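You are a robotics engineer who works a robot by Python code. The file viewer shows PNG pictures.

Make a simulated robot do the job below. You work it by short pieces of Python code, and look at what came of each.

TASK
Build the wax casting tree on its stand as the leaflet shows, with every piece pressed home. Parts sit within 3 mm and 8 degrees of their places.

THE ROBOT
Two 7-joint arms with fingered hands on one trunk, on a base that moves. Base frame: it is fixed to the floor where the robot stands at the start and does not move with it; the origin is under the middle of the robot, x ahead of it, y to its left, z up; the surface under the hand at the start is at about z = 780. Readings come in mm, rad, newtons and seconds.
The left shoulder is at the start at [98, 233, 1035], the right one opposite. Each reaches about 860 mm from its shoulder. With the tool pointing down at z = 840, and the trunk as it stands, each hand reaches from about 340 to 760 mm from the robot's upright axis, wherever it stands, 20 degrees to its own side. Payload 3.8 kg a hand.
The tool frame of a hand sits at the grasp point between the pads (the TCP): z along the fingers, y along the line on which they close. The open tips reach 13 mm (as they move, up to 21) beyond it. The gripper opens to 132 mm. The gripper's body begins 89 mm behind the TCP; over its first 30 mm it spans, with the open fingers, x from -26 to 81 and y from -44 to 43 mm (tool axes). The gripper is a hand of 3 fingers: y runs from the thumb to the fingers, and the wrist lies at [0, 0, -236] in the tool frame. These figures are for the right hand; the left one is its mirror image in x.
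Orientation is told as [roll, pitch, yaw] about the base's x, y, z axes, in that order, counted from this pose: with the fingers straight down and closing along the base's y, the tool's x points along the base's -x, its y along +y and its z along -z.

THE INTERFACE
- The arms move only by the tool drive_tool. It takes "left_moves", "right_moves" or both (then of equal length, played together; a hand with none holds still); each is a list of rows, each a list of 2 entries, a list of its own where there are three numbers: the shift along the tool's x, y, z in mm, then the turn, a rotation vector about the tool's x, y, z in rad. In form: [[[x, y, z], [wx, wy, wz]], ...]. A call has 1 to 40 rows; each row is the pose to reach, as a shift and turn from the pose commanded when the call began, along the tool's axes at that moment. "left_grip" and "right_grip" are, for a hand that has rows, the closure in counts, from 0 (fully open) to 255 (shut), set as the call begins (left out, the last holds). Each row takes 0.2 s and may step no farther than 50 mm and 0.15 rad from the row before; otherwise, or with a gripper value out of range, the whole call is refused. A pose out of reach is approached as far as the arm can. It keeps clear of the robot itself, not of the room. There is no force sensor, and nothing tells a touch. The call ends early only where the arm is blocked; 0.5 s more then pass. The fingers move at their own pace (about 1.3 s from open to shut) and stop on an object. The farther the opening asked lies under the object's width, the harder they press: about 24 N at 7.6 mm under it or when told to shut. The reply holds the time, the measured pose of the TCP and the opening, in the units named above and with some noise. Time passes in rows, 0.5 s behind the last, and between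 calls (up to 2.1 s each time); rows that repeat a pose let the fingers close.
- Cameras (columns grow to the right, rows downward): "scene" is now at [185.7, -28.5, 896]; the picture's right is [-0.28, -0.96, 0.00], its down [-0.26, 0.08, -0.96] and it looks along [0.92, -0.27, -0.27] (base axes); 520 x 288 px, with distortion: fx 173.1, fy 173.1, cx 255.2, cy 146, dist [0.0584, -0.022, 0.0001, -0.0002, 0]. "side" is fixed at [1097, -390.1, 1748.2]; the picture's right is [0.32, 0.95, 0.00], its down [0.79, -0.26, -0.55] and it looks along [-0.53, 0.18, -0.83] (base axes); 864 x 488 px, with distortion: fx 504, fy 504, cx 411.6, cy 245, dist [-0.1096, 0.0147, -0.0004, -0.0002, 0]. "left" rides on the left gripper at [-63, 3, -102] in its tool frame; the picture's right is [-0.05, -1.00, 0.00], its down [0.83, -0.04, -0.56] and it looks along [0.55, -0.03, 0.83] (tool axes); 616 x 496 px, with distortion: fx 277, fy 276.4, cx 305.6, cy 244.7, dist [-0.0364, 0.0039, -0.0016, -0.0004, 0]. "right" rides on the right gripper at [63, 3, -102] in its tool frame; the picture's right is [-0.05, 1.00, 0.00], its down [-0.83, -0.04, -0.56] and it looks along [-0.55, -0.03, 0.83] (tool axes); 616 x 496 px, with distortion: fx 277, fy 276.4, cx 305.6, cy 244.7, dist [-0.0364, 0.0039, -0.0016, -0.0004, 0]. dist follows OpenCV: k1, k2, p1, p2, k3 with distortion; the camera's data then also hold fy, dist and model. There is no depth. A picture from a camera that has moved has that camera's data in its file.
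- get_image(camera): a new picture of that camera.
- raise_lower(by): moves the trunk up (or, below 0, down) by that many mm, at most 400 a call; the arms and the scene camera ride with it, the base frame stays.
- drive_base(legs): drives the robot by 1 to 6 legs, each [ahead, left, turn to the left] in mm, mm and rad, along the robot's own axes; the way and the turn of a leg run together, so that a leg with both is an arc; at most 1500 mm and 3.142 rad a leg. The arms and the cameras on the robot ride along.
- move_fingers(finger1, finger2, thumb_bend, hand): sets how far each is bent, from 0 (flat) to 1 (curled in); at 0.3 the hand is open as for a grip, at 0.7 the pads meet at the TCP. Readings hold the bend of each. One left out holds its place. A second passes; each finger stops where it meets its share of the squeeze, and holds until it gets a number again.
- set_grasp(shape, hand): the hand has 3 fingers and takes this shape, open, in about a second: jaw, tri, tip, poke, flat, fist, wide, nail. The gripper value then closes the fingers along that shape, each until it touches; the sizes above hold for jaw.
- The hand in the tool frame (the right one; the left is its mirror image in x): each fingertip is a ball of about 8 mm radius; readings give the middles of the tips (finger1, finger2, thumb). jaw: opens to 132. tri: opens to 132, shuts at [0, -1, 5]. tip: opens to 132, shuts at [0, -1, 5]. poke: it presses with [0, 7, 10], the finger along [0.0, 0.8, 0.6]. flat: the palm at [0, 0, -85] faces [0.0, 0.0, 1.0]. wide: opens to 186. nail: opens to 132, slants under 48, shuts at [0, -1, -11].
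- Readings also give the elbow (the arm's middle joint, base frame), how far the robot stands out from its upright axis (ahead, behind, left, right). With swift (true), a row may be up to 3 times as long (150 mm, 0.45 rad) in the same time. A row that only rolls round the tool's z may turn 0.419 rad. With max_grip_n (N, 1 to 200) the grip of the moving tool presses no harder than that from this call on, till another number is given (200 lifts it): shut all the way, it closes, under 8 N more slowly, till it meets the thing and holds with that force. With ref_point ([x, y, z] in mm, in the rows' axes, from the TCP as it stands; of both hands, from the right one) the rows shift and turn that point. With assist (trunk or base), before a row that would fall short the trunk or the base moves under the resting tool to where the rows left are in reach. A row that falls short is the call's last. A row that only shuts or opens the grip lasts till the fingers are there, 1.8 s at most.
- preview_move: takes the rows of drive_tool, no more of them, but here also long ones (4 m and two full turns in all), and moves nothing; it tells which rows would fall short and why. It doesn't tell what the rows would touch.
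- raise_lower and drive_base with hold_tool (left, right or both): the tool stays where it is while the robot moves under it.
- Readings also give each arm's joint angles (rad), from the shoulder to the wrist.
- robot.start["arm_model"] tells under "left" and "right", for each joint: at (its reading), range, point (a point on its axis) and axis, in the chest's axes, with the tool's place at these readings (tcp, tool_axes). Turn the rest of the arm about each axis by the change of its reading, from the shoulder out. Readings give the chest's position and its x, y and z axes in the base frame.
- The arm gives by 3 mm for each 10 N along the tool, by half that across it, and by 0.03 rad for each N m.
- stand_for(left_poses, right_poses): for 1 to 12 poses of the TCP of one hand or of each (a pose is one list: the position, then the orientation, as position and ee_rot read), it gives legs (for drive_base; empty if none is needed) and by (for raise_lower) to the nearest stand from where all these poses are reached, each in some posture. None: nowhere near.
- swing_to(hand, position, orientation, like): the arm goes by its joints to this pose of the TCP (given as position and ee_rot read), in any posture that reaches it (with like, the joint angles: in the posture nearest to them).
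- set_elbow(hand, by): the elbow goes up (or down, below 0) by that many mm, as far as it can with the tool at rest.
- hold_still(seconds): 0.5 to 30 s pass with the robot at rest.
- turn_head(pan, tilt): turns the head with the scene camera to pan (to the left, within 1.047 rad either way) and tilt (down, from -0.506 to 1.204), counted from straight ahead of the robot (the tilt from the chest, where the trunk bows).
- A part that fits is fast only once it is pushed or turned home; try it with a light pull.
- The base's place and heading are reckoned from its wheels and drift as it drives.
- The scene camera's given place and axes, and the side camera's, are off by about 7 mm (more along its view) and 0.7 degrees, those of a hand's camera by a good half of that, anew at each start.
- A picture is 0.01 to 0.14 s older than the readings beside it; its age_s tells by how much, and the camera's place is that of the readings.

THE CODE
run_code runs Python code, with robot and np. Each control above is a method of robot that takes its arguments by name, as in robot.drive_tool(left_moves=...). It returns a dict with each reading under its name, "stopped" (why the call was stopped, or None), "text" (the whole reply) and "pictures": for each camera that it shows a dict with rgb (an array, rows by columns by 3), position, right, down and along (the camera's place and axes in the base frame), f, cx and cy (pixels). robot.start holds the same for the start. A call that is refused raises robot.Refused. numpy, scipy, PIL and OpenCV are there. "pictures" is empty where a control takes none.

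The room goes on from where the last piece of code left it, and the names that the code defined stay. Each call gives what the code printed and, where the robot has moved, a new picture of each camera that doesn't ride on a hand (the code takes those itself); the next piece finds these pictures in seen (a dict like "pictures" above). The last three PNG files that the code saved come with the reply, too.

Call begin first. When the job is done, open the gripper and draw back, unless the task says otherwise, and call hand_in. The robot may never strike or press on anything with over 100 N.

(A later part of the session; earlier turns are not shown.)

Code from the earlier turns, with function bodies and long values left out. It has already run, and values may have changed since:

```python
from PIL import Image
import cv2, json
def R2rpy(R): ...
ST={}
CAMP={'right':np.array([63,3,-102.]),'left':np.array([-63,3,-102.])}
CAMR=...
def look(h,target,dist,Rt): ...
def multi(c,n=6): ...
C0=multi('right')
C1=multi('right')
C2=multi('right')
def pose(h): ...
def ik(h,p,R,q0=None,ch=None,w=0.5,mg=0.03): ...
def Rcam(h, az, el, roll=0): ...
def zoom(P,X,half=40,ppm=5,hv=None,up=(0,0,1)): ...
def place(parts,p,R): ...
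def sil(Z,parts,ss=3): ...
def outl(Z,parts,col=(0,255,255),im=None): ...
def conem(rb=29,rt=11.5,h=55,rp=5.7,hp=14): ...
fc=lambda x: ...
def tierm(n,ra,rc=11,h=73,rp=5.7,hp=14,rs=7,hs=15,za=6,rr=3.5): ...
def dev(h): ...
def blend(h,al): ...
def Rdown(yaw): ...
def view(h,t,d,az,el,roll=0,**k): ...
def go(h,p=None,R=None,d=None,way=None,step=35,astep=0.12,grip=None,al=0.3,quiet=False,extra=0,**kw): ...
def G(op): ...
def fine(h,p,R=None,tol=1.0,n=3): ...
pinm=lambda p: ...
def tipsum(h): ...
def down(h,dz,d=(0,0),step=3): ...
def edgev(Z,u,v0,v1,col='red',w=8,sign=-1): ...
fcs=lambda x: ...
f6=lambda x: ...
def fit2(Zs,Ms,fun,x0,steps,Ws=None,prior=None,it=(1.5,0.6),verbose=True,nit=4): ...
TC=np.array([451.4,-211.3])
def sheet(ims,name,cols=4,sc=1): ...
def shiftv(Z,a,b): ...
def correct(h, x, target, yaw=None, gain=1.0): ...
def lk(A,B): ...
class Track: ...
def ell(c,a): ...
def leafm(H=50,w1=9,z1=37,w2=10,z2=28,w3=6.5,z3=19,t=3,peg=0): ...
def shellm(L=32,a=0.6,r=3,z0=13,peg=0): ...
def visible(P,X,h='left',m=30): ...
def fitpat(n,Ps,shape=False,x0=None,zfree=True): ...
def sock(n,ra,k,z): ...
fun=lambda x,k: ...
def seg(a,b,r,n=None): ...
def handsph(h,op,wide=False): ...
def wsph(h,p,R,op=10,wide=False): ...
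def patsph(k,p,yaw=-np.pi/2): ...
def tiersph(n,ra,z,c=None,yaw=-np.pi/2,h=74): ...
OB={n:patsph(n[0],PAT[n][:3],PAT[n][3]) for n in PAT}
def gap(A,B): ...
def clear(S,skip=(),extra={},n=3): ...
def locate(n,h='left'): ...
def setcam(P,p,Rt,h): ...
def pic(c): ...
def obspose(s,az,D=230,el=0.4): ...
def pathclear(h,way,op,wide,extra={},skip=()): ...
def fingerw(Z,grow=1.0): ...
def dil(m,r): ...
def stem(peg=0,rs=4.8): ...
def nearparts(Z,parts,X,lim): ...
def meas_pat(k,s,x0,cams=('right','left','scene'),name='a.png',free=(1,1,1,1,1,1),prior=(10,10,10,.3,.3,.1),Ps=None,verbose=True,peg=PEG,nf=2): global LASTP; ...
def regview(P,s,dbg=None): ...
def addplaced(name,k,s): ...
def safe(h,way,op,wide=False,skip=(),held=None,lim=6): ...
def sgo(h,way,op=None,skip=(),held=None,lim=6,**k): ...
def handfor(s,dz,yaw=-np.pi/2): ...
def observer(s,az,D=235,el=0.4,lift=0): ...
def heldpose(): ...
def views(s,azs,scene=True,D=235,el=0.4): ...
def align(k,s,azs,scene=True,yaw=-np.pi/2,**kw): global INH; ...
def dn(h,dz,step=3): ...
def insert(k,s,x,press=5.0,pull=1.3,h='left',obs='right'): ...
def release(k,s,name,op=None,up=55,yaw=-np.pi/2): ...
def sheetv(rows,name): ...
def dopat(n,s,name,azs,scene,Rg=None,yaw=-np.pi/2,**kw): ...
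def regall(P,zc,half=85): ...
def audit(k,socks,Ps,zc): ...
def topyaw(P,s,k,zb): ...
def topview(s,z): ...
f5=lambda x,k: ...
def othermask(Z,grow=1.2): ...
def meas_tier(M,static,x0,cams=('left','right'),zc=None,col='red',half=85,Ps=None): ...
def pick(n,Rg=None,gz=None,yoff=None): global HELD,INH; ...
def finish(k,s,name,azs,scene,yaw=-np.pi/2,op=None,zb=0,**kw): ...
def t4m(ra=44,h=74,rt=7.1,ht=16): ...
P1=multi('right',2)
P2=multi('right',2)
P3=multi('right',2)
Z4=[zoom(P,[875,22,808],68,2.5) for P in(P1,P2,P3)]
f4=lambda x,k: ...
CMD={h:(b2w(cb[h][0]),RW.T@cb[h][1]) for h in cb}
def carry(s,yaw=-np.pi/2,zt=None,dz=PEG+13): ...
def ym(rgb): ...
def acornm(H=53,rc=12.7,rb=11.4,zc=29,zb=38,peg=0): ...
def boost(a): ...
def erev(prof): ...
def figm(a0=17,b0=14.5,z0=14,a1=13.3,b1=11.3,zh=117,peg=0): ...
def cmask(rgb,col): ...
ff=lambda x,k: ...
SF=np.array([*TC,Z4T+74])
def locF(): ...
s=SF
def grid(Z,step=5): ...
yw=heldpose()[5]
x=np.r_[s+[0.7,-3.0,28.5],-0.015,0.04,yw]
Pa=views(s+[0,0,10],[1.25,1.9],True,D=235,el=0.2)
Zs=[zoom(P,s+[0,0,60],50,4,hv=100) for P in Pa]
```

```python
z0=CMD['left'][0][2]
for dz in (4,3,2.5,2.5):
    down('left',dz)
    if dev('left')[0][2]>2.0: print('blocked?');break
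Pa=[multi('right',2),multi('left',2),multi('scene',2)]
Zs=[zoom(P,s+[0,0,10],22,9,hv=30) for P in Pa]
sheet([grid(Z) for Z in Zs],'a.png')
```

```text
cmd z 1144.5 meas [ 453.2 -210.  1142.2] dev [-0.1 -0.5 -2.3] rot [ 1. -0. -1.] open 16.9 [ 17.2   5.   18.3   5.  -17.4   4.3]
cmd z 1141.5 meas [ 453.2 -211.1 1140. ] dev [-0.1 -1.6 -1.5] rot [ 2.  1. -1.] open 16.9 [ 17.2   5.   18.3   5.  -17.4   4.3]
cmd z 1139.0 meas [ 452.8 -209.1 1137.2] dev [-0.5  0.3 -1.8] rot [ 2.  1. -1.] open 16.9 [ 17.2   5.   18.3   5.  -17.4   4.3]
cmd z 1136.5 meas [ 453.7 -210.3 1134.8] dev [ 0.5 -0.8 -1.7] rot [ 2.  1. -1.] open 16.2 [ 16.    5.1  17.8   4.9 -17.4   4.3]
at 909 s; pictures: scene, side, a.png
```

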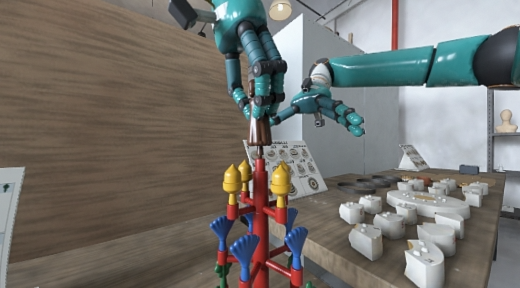

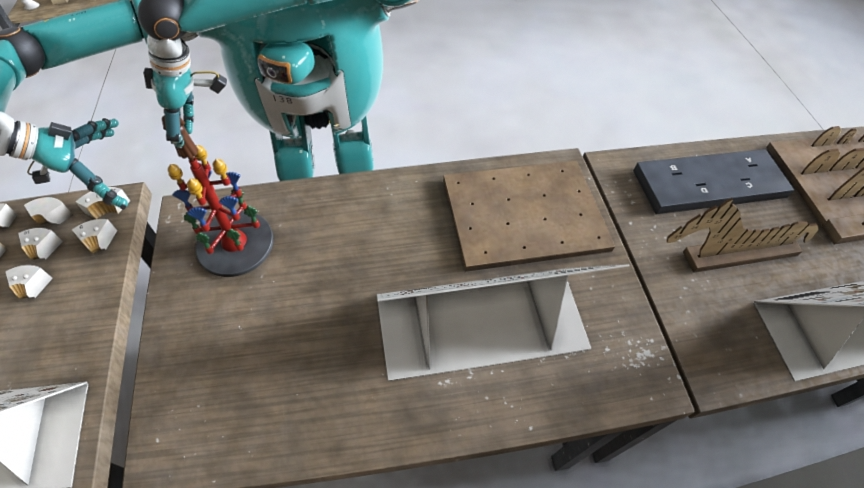

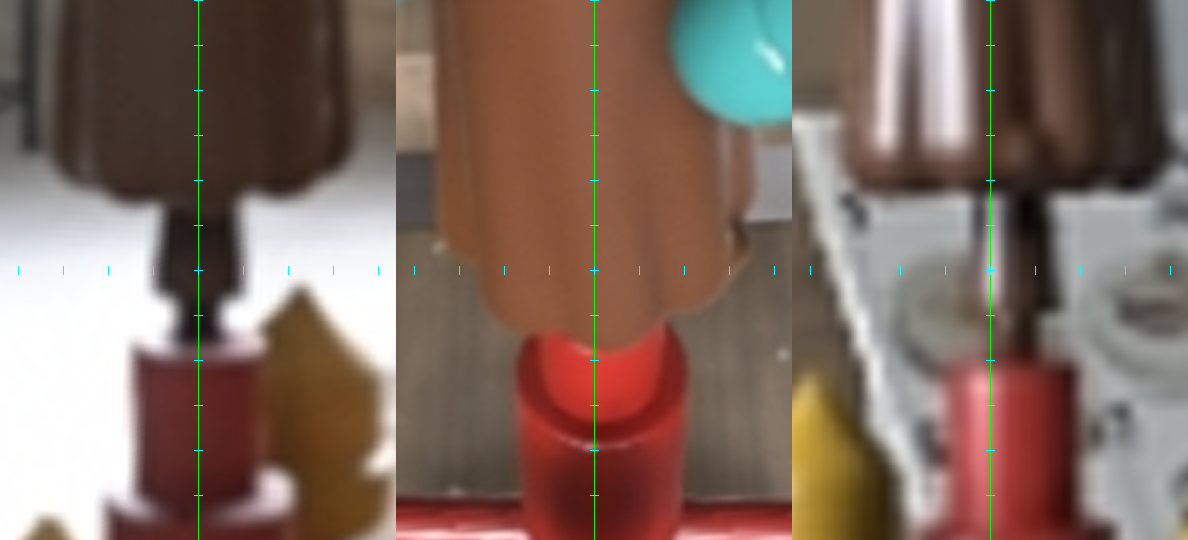

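```python
ims=[]
for dz in (3,2.5,2,2,1.5):
    down('left',dz)
    Pa=[multi('right',2),multi('scene',2)]
    ims+= [[grid(zoom(P,s+[0,0,5],20,8,hv=22)) for P in Pa]]
sheet([a[0] for a in ims]+[a[1] for a in ims],'a.png',cols=5)
```

```text
cmd z 1133.5 meas [ 453.9 -209.1 1132.8] dev [ 0.7  0.3 -0.7] rot [ 1. -0. -1.] open 16.2 [ 16.    5.1  17.8   4.9 -17.4   4.3]
cmd z 1131.0 meas [ 453.7 -210.4 1129.5] dev [ 0.4 -0.9 -1.5] rot [ 1. -0. -1.] open 16.2 [ 16.    5.1  17.8   4.9 -17.4   4.3]
cmd z 1129.0 meas [ 454.  -209.7 1129.1] dev [ 0.8 -0.2  0.1] rot [ 1. -0. -1.] open 16.2 [ 16.    5.1  17.8   4.9 -17.4   4.3]
cmd z 1127.0 meas [ 453.8 -209.8 1128.9] dev [ 0.5 -0.4  1.9] rot [-3. -5. -2.] open 16.5 [ 16.    5.1  17.8   4.9 -17.4   4.3]
cmd z 1125.5 meas [ 453.7 -209.9 1128.8] dev [ 0.4 -0.4  3.3] rot [-4. -5. -2.] open 16.5 [ 16.    5.1  17.8   4.9 -17.4   4.3]
at 911 s; pictures: scene, side, a.png
```

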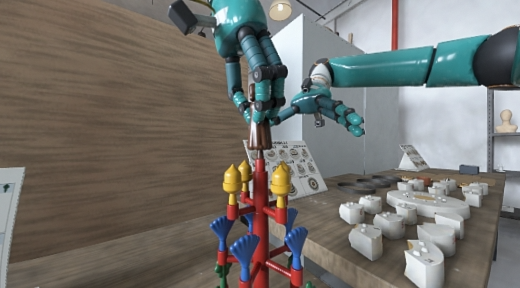

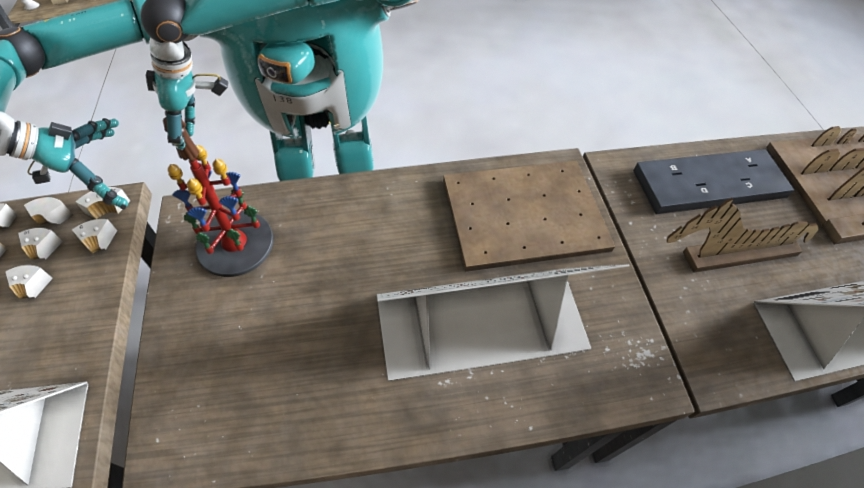

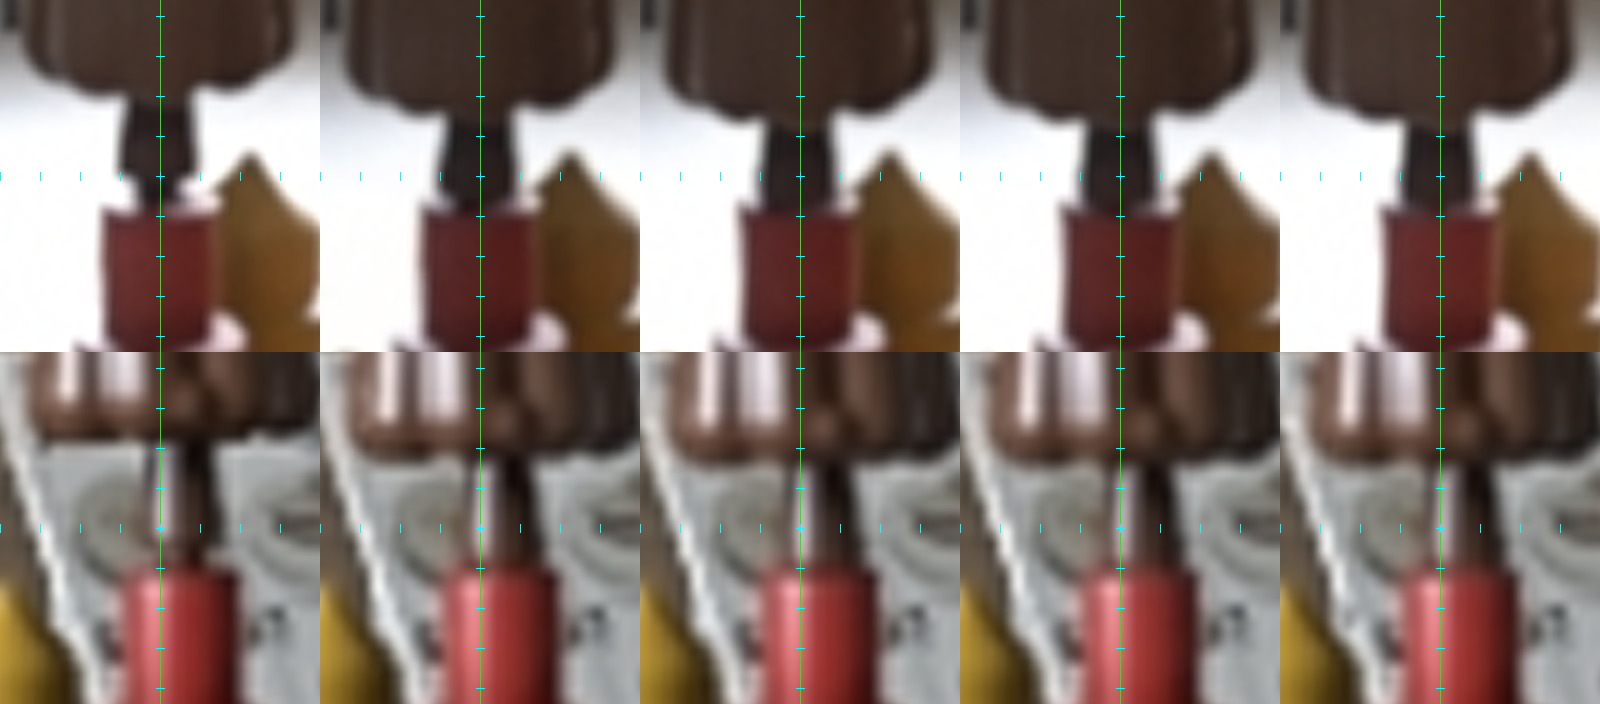

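```python
ims=[]
def snap():
    Pa=[multi('right',2),multi('scene',2)]
    ims.append([grid(zoom(P,s+[0,0,5],20,8,hv=22)) for P in Pa])
down('left',1.0);snap()
down('left',-5.0);snap()   # ~ 1129.5 neutral
down('left',-1.7);snap()
down('left',6.2);snap()
down('left',-4.2);snap()
sheet([a[0] for a in ims]+[a[1] for a in ims],'a.png',cols=5)
```

```text
cmd z 1124.5 meas [ 453.6 -209.9 1128.7] dev [ 0.3 -0.4  4.2] rot [-4. -5. -2.] open 16.4 [ 16.    5.1  17.8   4.9 -17.4   4.3]
cmd z 1129.5 meas [ 454.2 -210.  1129.2] dev [ 0.9 -0.5 -0.3] rot [ 2. -2. -1.] open 16.4 [ 16.    5.1  17.8   4.9 -17.4   4.3]
cmd z 1131.2 meas [ 453.9 -209.8 1129.3] dev [ 0.7 -0.4 -1.9] rot [ 3. -2. -1.] open 16.7 [ 16.    5.1  17.8   4.9 -17.4   4.3]
cmd z 1125.0 meas [ 453.7 -209.9 1128.6] dev [ 0.4 -0.4  3.6] rot [-5. -4. -1.] open 17.5 [ 17.    4.7  16.6   5.7 -16.    3.8]
cmd z 1129.2 meas [ 453.7 -209.6 1129. ] dev [ 0.4 -0.1 -0.2] rot [-2. -3. -1.] open 17.4 [ 16.1   4.9  16.6   5.7 -16.    3.8]
at 914 s; pictures: scene, side, a.png
```

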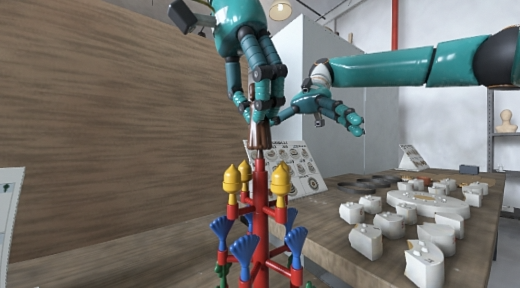

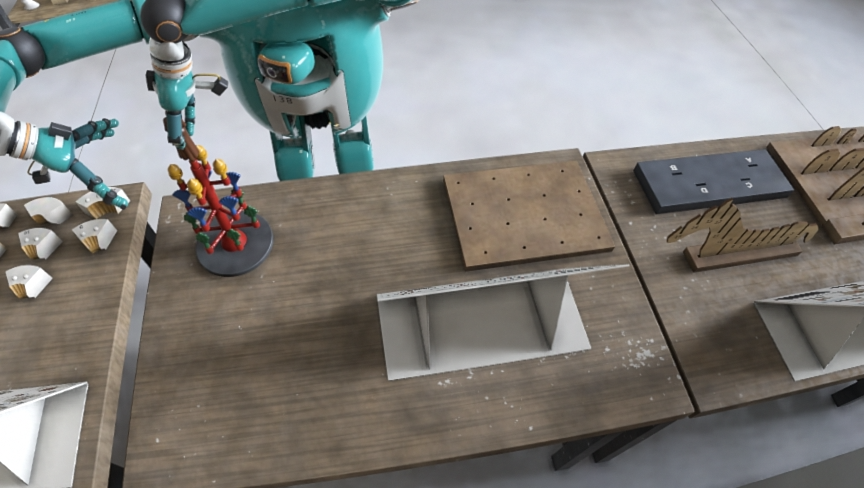

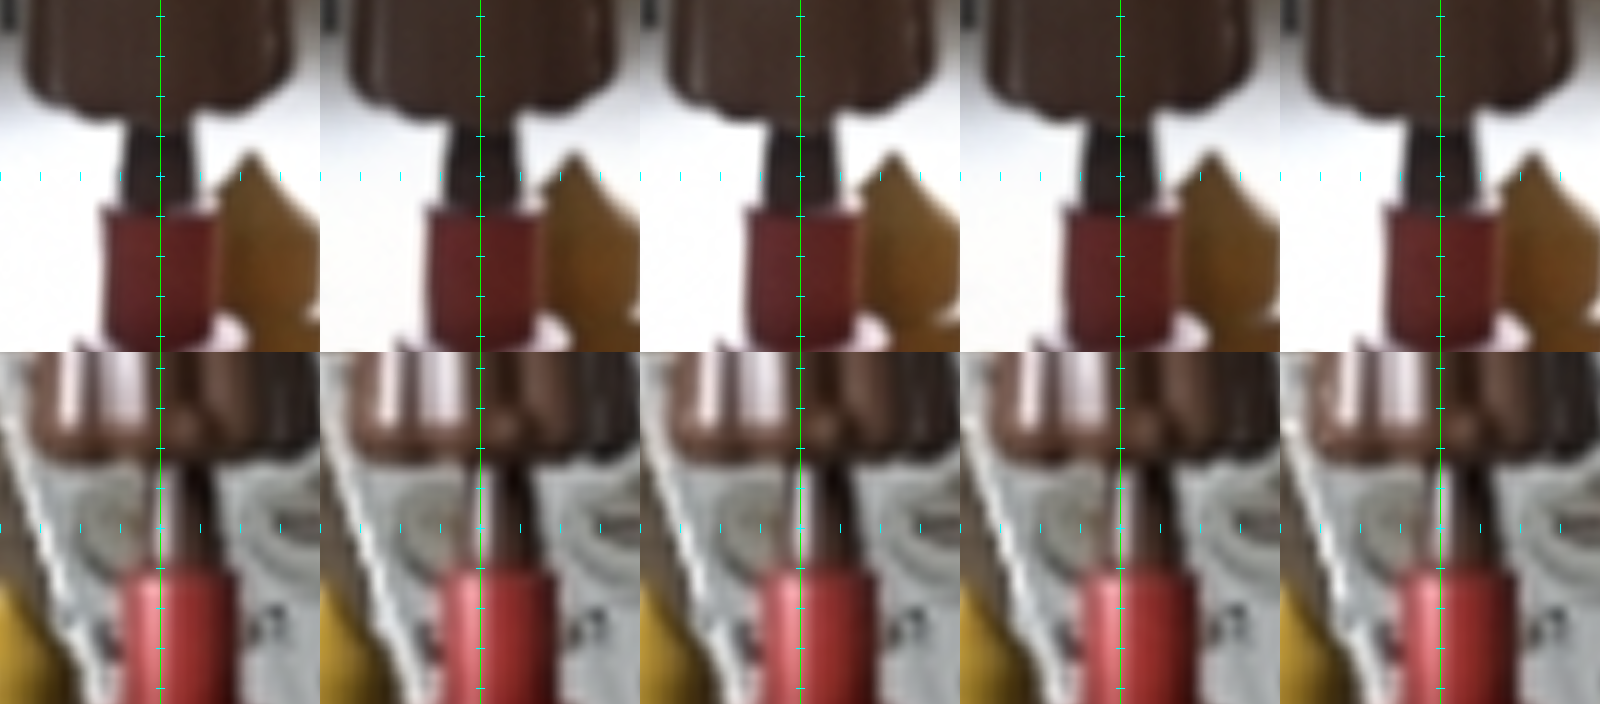

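```python
ims=[]
down('left',-2.5);snap()
down('left',-1.3);snap()
down('left',8.0);snap()
down('left',-4.8);snap()
sheet([a[0] for a in ims]+[a[1] for a in ims],'a.png',cols=4)
```

```text
cmd z 1131.7 meas [ 453.7 -209.6 1129.3] dev [ 0.4 -0.1 -2.4] rot [ 5. -1. -1.] open 17.0 [ 16.1   4.9  16.6   5.7 -16.9   2.9]
cmd z 1133.0 meas [ 453.8 -210.8 1133.4] dev [ 0.6 -1.3  0.4] rot [ 2. -2. -3.] open 17.0 [ 16.6   5.2  16.6   5.7 -15.4   4.4]
cmd z 1125.0 meas [ 453.3 -210.2 1129.2] dev [ 0.1 -0.8  4.2] rot [-4. -4. -2.] open 16.9 [ 16.6   5.2  16.6   5.7 -15.4   4.4]
cmd z 1129.8 meas [ 453.2 -210.3 1129.7] dev [-0.  -0.8 -0.1] rot [-0. -0. -2.] open 17.1 [ 16.6   5.2  16.6   5.7 -15.4   4.4]
at 916 s; pictures: scene, side, a.png
```

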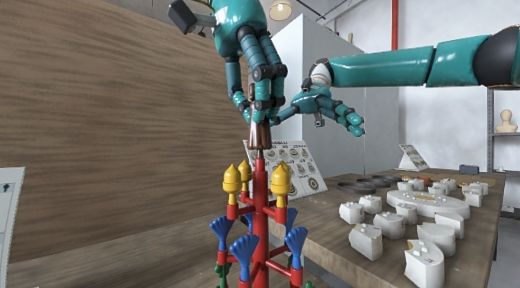

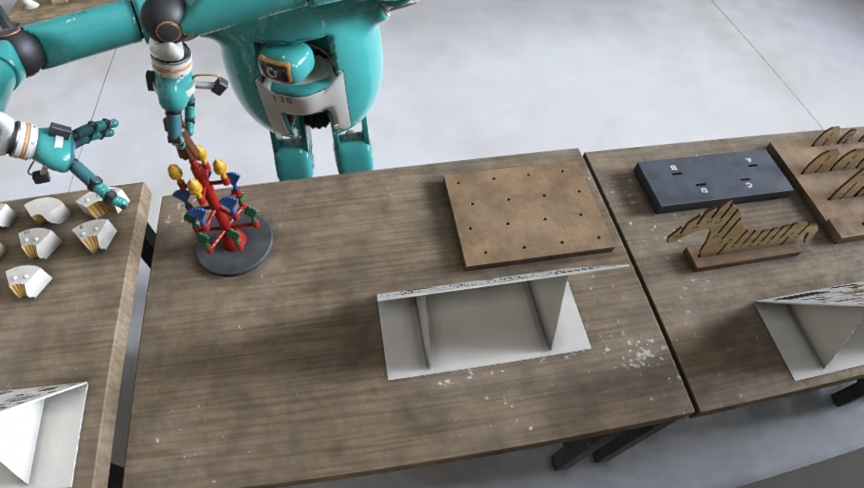

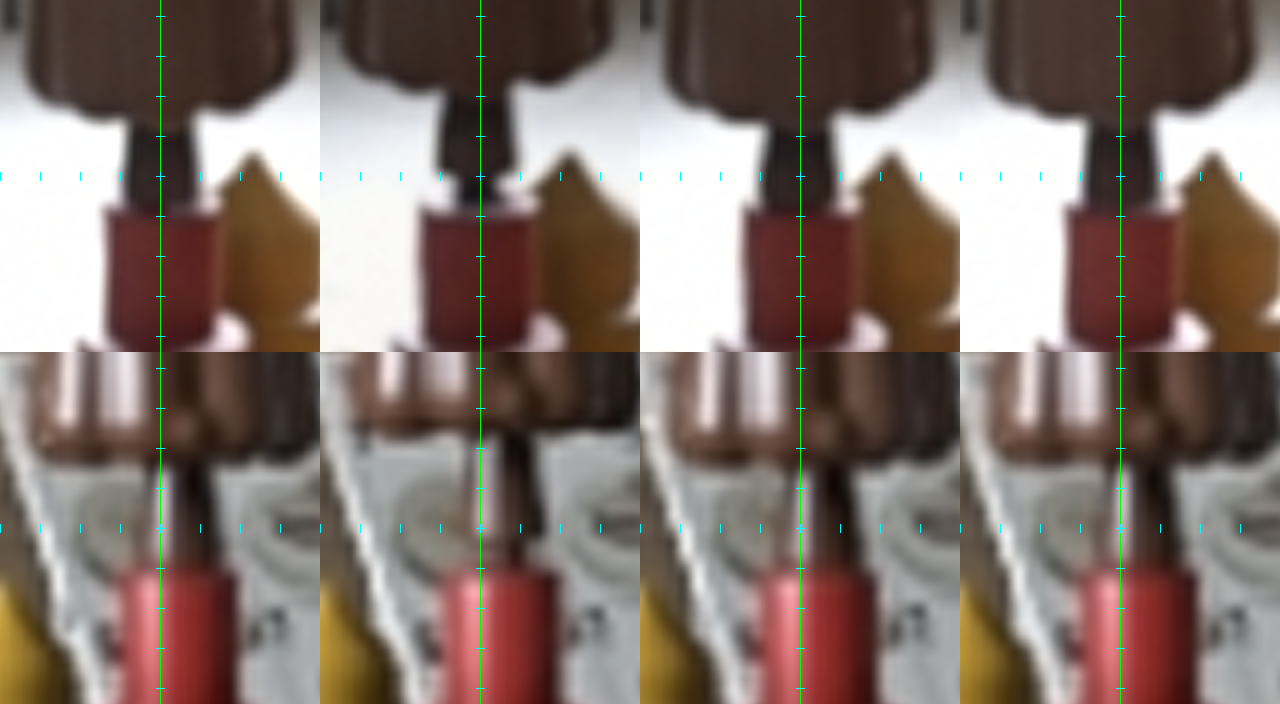

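```python
ims=[]
down('left',-1.7);snap()
down('left',7.0);snap()
down('left',-4.8);snap()
sheet([a[0] for a in ims]+[a[1] for a in ims],'a.png',cols=3)
print(heldpose().round(3), R2rpy(pose('left')[1]))
print(list(OB.keys()))
```

```text
cmd z 1131.5 meas [ 453.6 -209.9 1129.6] dev [ 0.3 -0.4 -1.9] rot [ 2. -0. -2.] open 17.1 [ 16.6   5.2  16.6   5.7 -15.4   4.4]
cmd z 1124.5 meas [ 453.9 -209.4 1128.8] dev [0.6 0.  4.3] rot [-5. -4. -1.] open 17.5 [ 16.6   5.2  16.6   5.7 -15.4   4.4]
cmd z 1129.3 meas [ 454.  -209.4 1129.2] dev [ 0.7  0.1 -0.1] rot [-0. -3. -1.] open 17.4 [ 16.6   5.2  16.6   5.7 -15.4   4.4]
[ 451.935 -208.352 1064.008    0.011   -0.04    -1.572] [0.018 0.262 1.575]
['t6', 'wedges', 'l3', 'l2', 'l1', 'l4', 'l0', 'l5', 't5', 's2', 's1', 's3', 's0', 's4', 'leaflet', 't4', 'a1', 'a2', 'a0', 'a3']
at 919 s; pictures: scene, side, a.png
```

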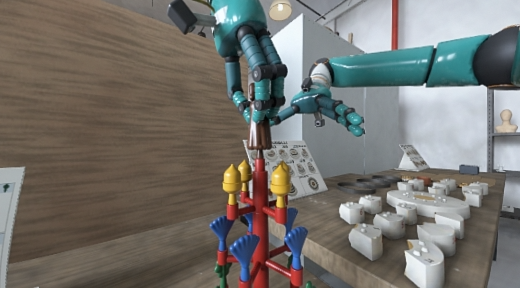

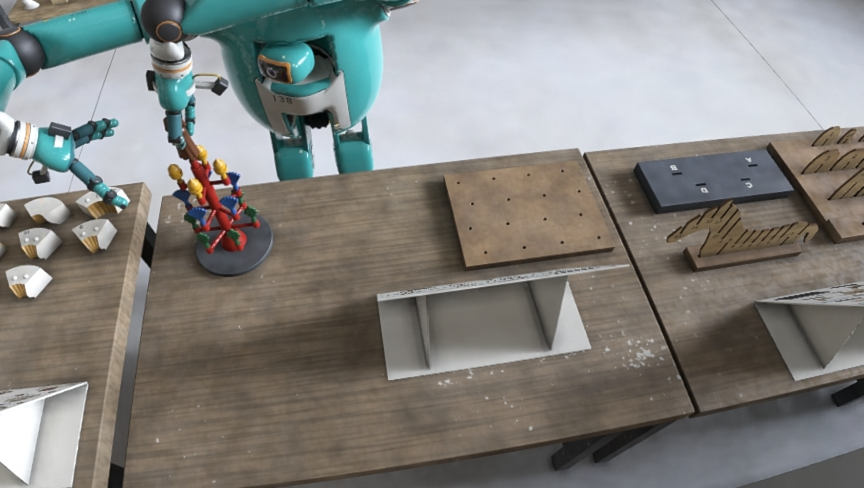

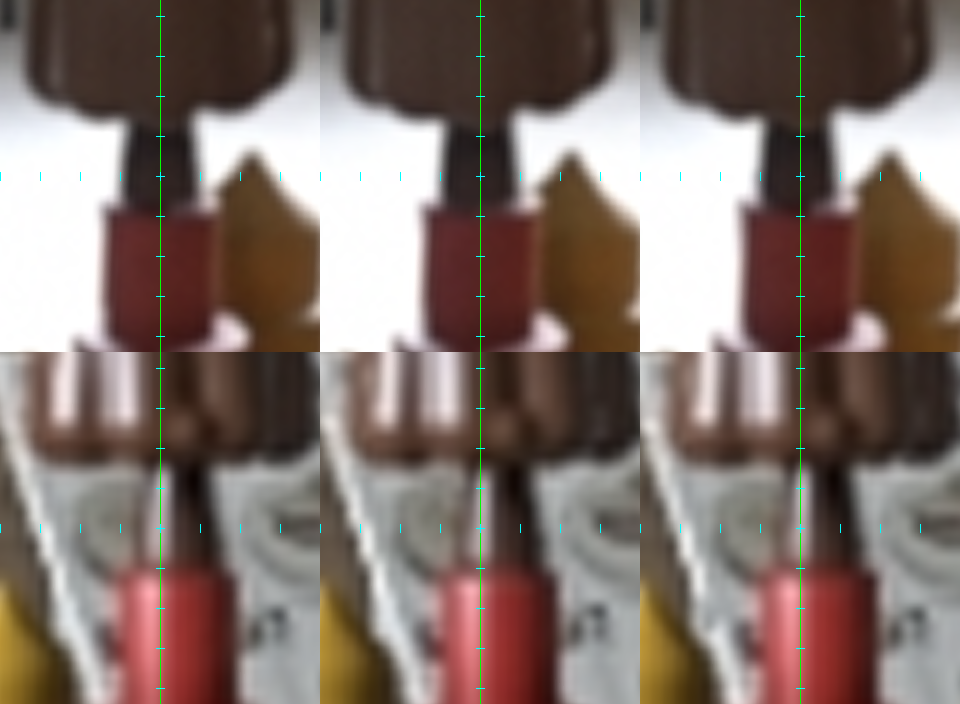

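```python
go('left',grip=G(70),al=0)
Pa=[multi('right',2),multi('left',2),multi('scene',2)]
Zs=[zoom(P,s+[0,0,60],70,4,hv=100) for P in Pa]
sheet([grid(Z,10) for Z in Zs],'b.png')
```

```text
l cmd [ 453.2 -209.5 1129.3] dev [ 1.3  1.2 -1.7] [-0. -3. -1.] open 69.0 q [ 2.38  0.36 -1.55  1.27 -0.86  1.25  1.34]
at 920 s; pictures: scene, side, b.png
```

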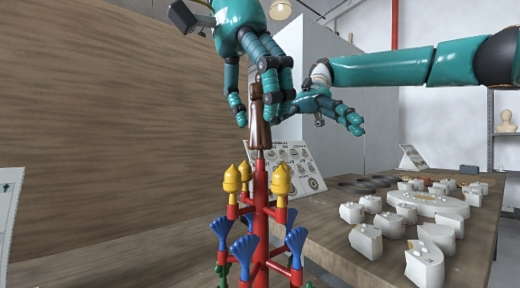

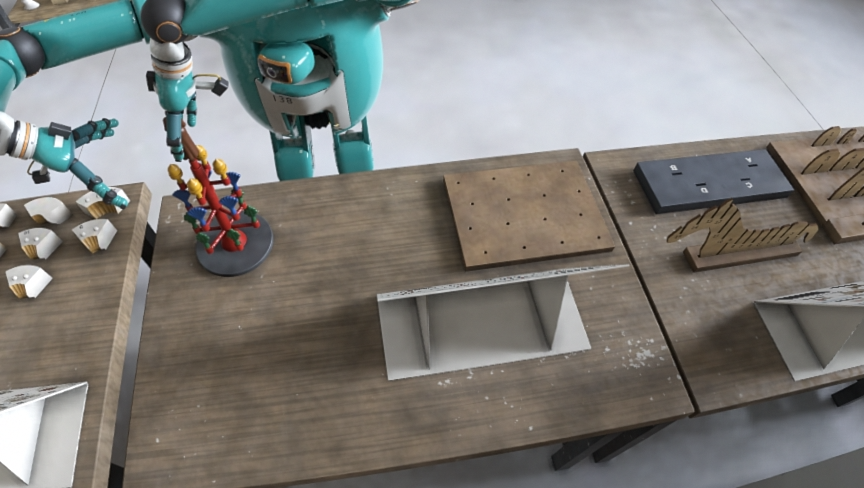

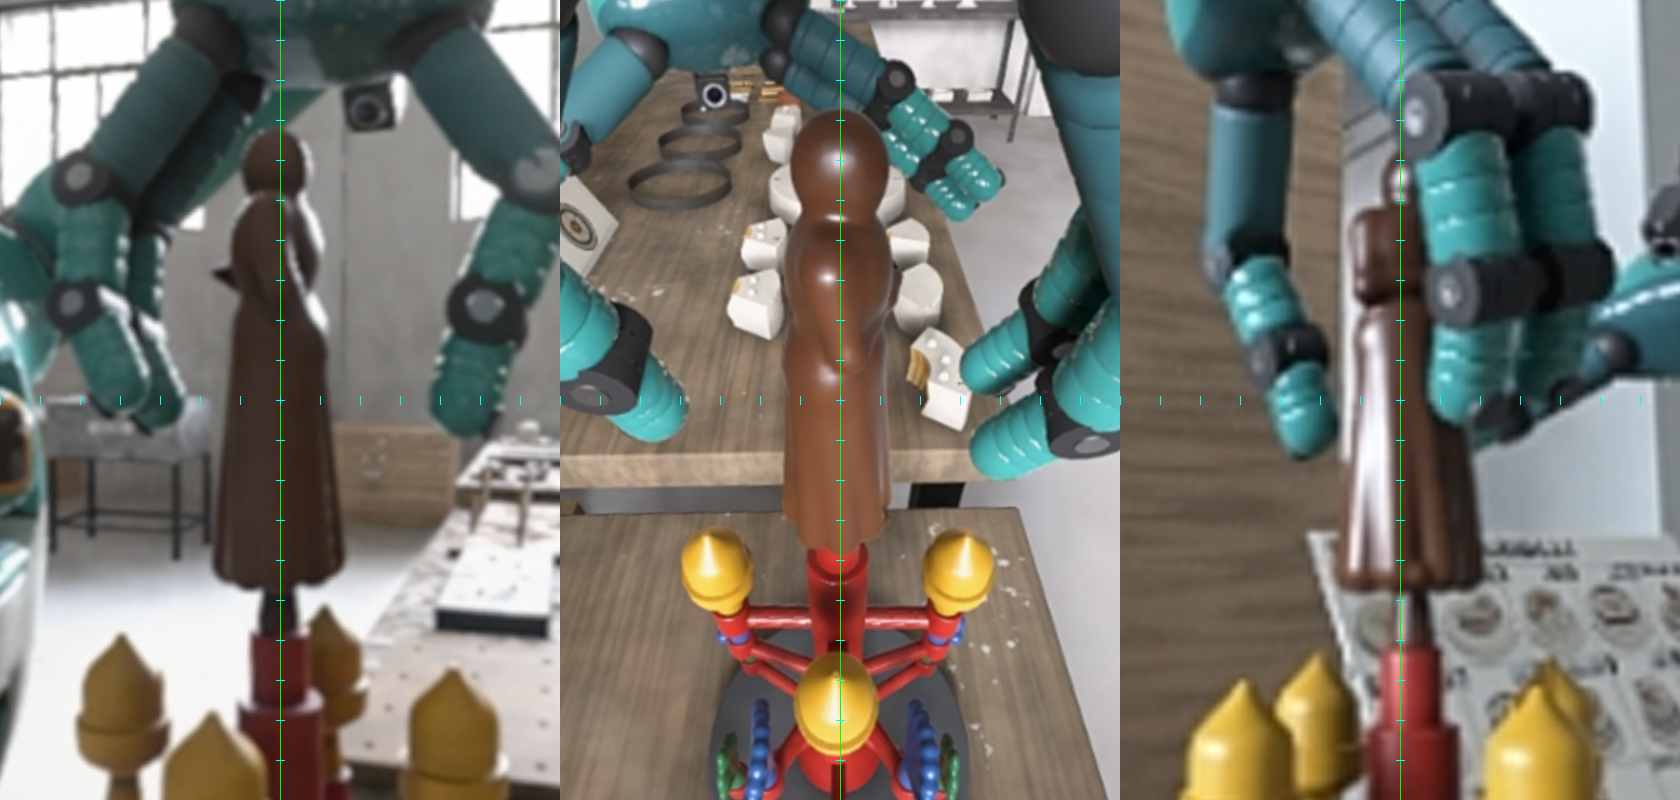

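```python
p,R=CMD['left']
sgo('left',[(p+[0,25,45],R),(p+[0,90,85],R),(p+[0,170,85],R)],step=15)
OB['F']=patsph('F',SF)
Pa=[multi('right',3),multi('left',3),multi('scene',3)]
Zs=[zoom(P,s+[0,0,40],70,4,hv=110) for P in Pa]
sheet([grid(Z,10) for Z in Zs],'b.png')
```

```text
l cmd [ 453.2  -39.5 1214.3] dev [-0.2 -0.7 -0.7] [-0. -3. -1.] open 69.2 q [ 2.4   0.86 -1.49  1.6  -0.8   1.42  1.25]
at 924 s; pictures: scene, side, b.png
```

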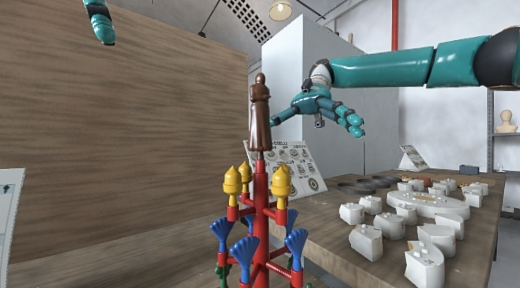

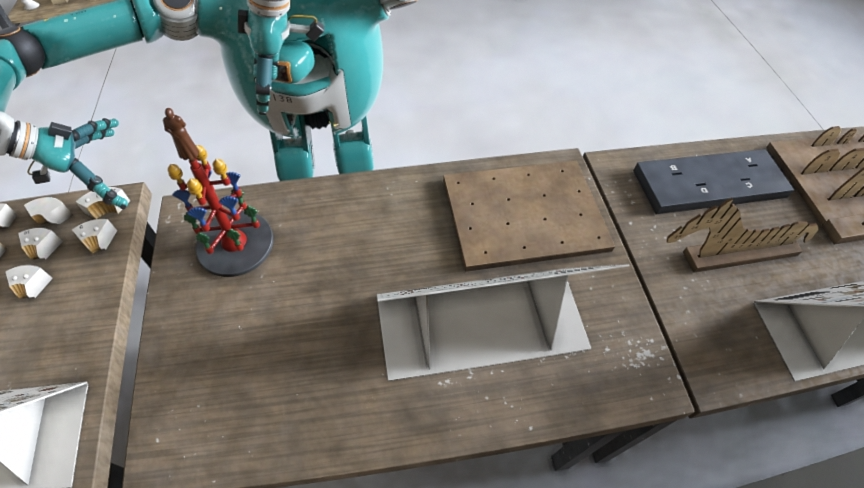

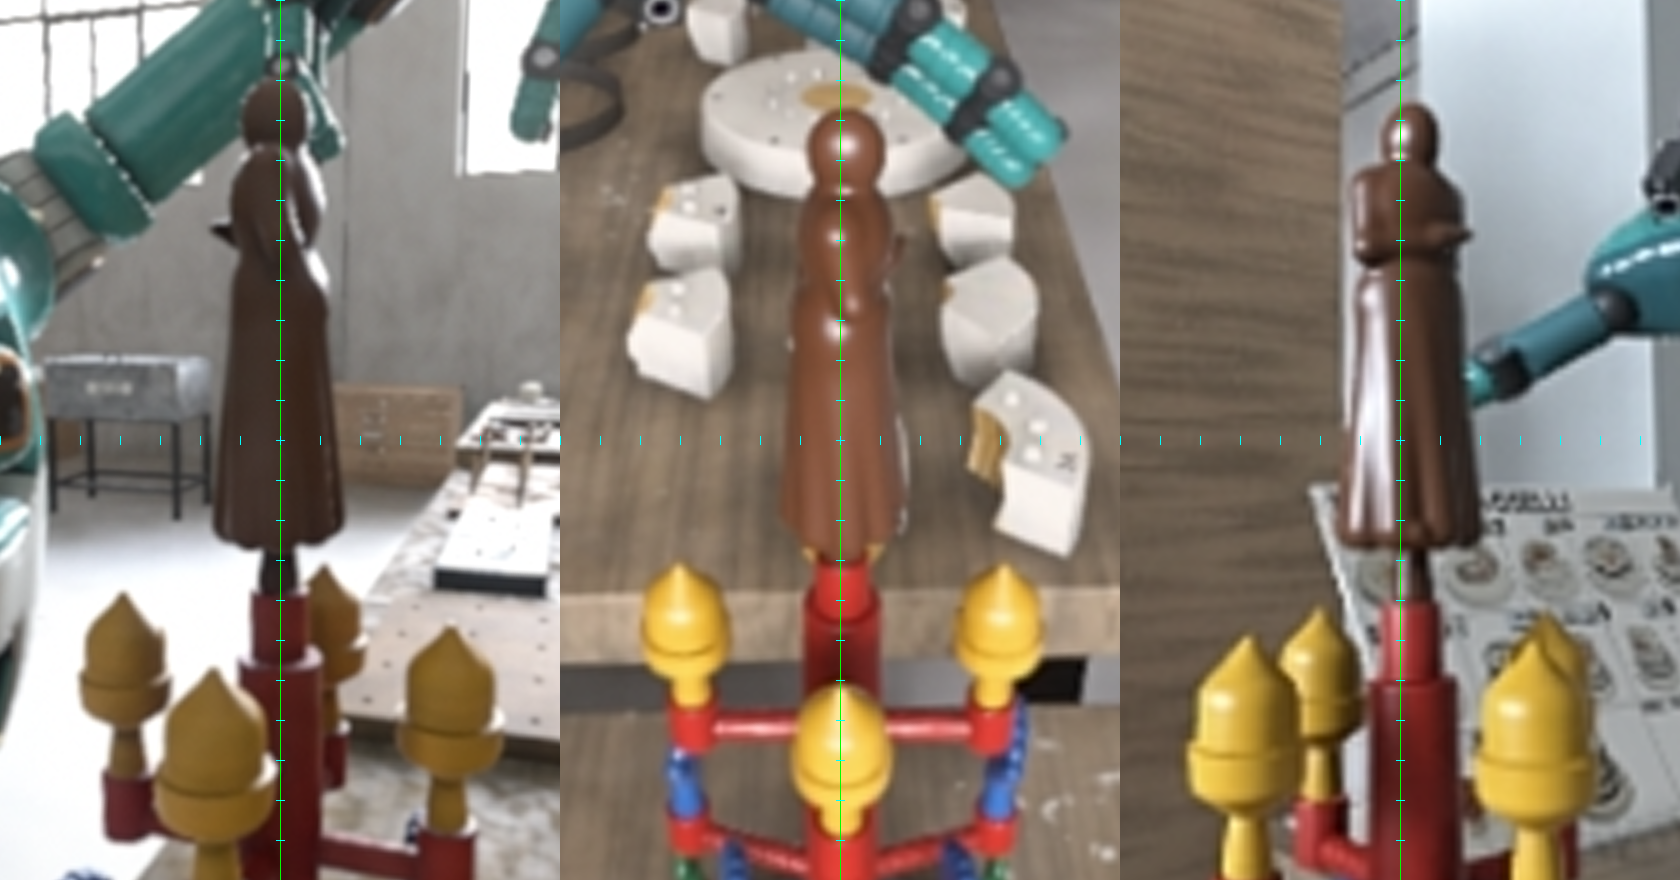

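```python
sheet([C2['rgb'],P1['rgb']],'a.png',cols=2,sc=1.5)
sheet([P3['rgb'],P2['rgb']],'b.png',cols=2,sc=1.5)
sheet([a['rgb'] for a in Z4],'c.png',cols=3)
print(CMD['right'][0],CMD['left'][0], ST['right_joint angles'])
```

```text
[ 484.287 -319.855 1103.697] [ 453.193  -39.649 1214.115] [1.299, 1.499, -0.831, 1.478, 2.456, -1.712, -3.012]
at 924 s; pictures: a.png, b.png, c.png
```

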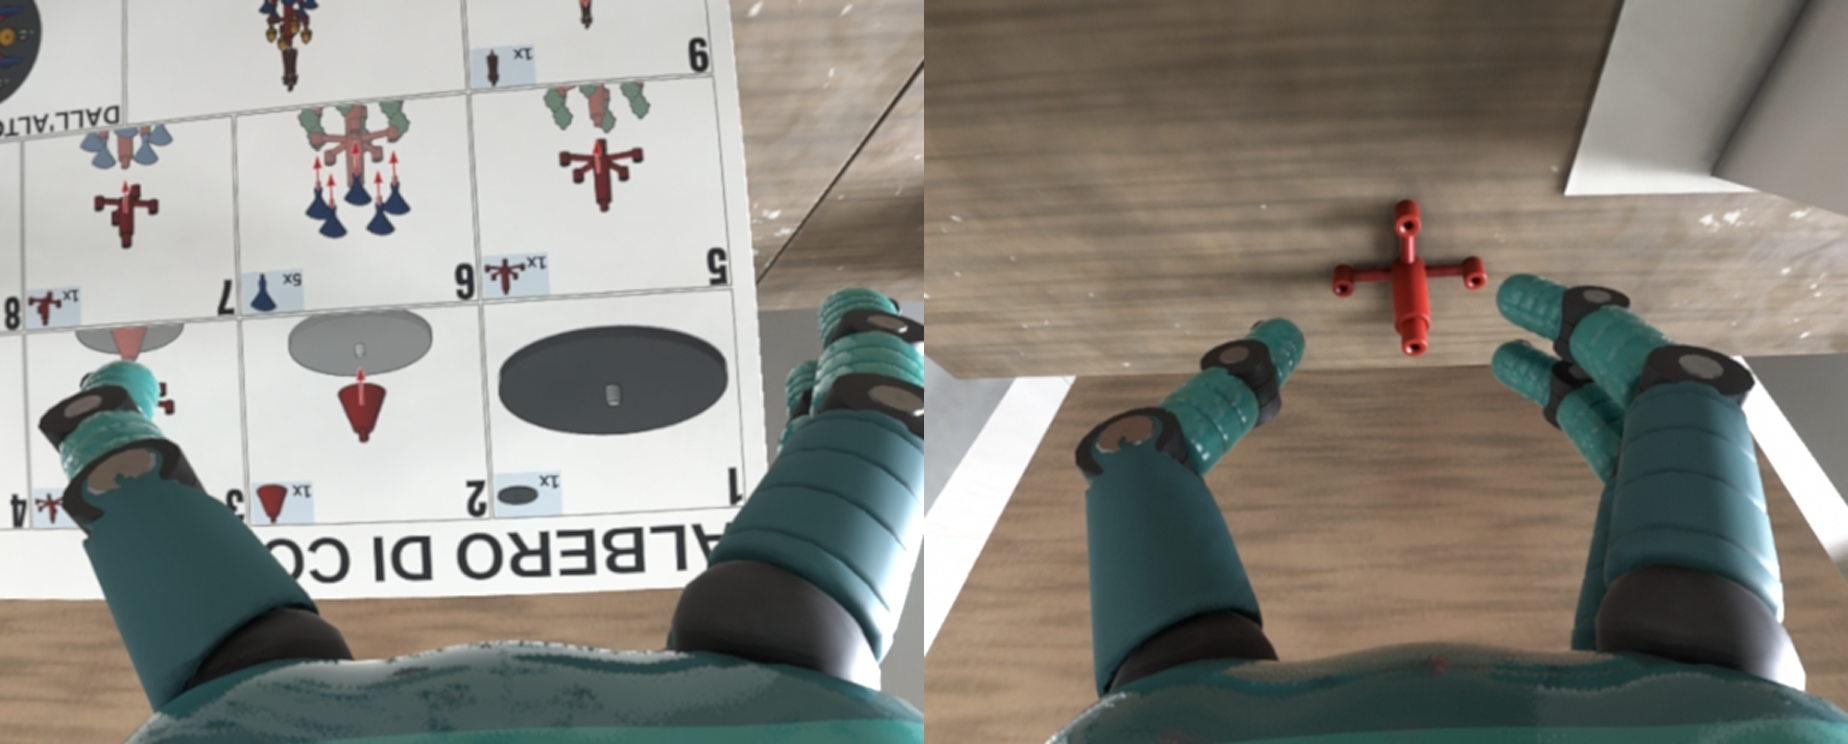

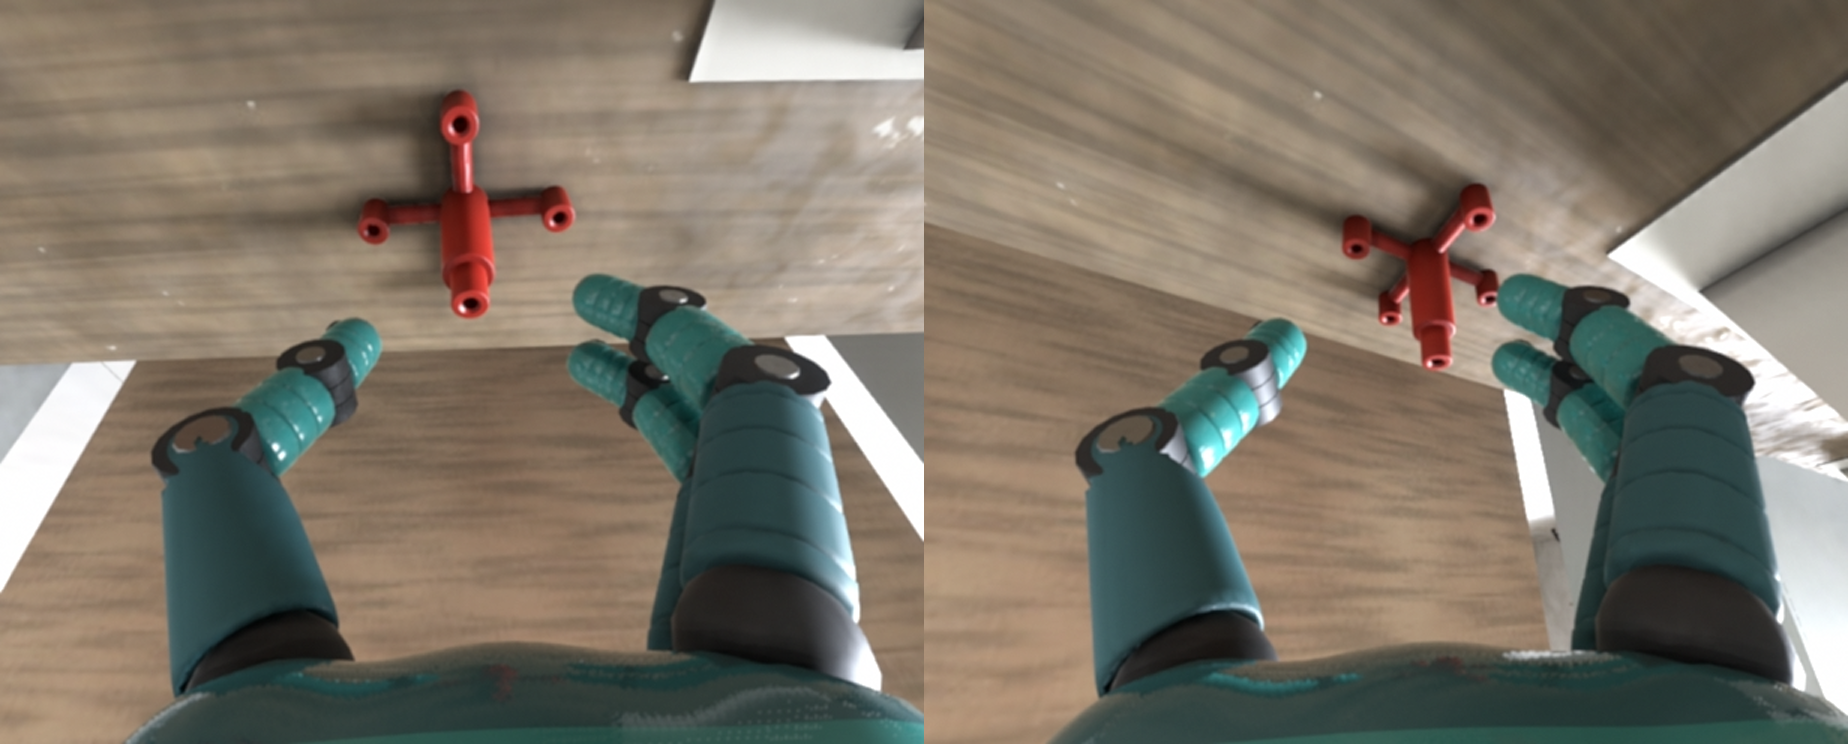

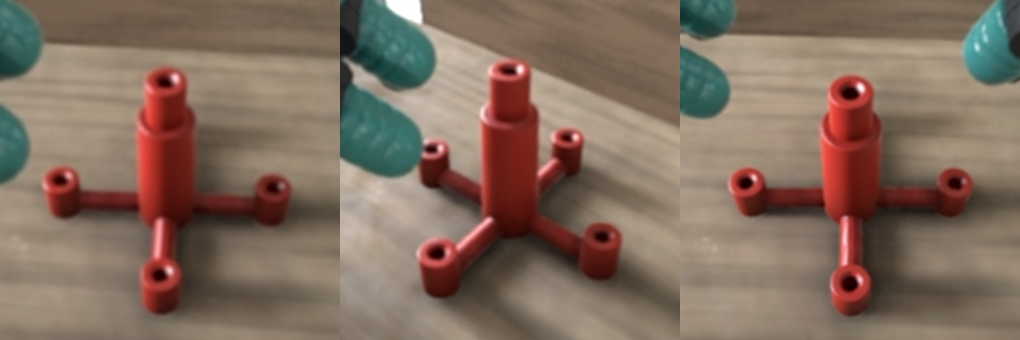

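```python
r180=lambda a:np.ascontiguousarray(a[::-1,::-1])
sheet([r180(C0['rgb']),r180(C1['rgb'])],'a.png',cols=2,sc=1.5)
# side view of whole tree by right camera
T=np.array([TC[0],TC[1],0.])
Rt=Rcam('right',1.57,0.45);p=look('right',T+[0,0,980],330,Rt)
print(p,safe('right',[(p,Rt)],186,True,lim=20))
# top view by left camera
for az,el,D in((-1.57,1.45,330),(-1.57,1.3,330)):
    Rl=Rcam('left',az,el);pl=look('left',T+[0,0,1000],D,Rl)
    print(pl,R2rpy(Rl))
    try:print(safe('left',[(pl,Rl)],70,lim=20))
    except Exception as e:print(e)
```

```text
[ 444.31  -401.652 1068.819] ('a1', 125, array([ 480., -329., 1100.]))
[ 444.439 -183.194 1208.169] [ 0.    -0.469  1.572]
('F', 33, array([ 444., -183., 1208.]))
[ 444.415 -152.401 1201.631] [ 0.    -0.319  1.572]
('F', 48, array([ 444., -152., 1202.]))
at 924 s; pictures: a.png
```

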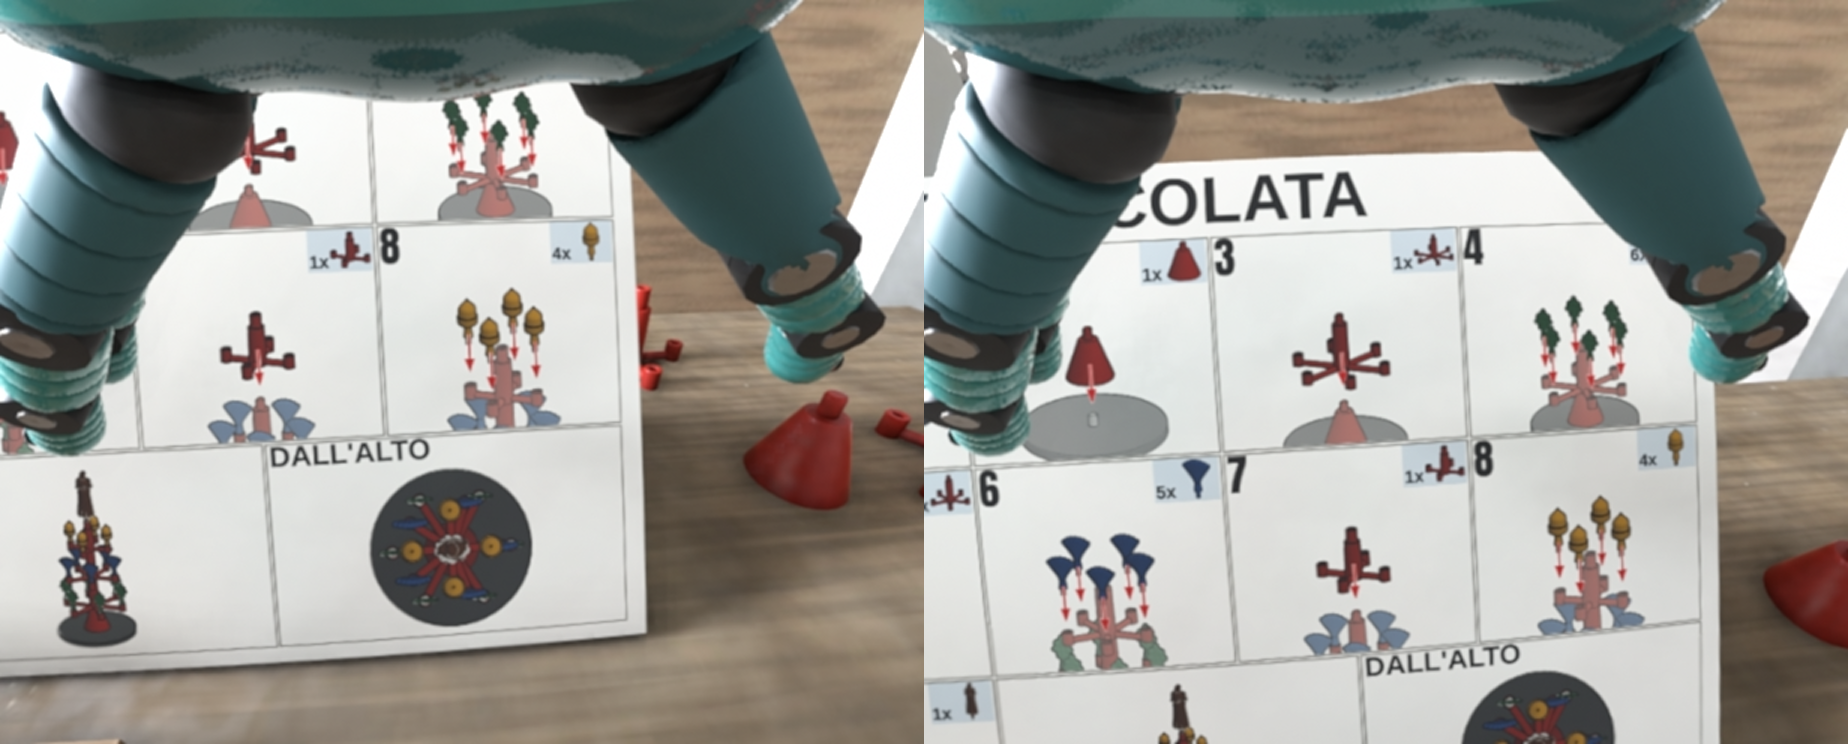

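```python
sgo('right',[(p,Rt)],lim=20,step=25,extra=1)
PR1=multi('right',4)
Rl=CMD['left'][1]
cam=T+[0,0,1360]
pl=cam-Rl@CAMP['left'];print(pl,Rl@CAMR['left'][:,2])
Rl2=Rcam('left',-1.57,1.2);pl2=cam-Rl2@CAMP['left'];print(pl2,R2rpy(Rl2))
for pp,RR in((pl,Rl),(pl2,Rl2)):
    print(ik('left',pp,RR))
    try:print(safe('left',[(np.r_[CMD['left'][0][:2],pp[2]],RR),(pp,RR)],70,lim=20))
    except Exception as e:print(e)
Z=zoom(PR1,T+[0,0,960],110,4,hv=230)
Image.fromarray(Z['rgb']).save('a.png')
```

```text
r cmd [ 444.3 -401.7 1068.8] dev [ 1.7 -1.1 -1.3] [-1. -2. -0.] open 185.7 q [ 1.1   1.87 -0.84  1.74  2.39 -1.45 -2.95]
[ 452.776 -298.571 1277.757] [ 0.017 -0.746 -0.66 ]
[ 454.431 -250.61  1246.741] [-0.    -0.219  1.572]
(array([ 2.61 , -0.111, -1.458,  0.192, -0.748,  1.719,  1.043]), np.float64(21.029272968424124))
('F', 78, array([ 453., -216., 1278.]))
(array([ 2.629, -0.193, -1.54 ,  0.191, -0.935,  1.976,  0.984]), np.float64(45.21433528405762))
('F', 50, array([ 454., -204., 1247.]))
at 925 s; pictures: scene, side, a.png
```

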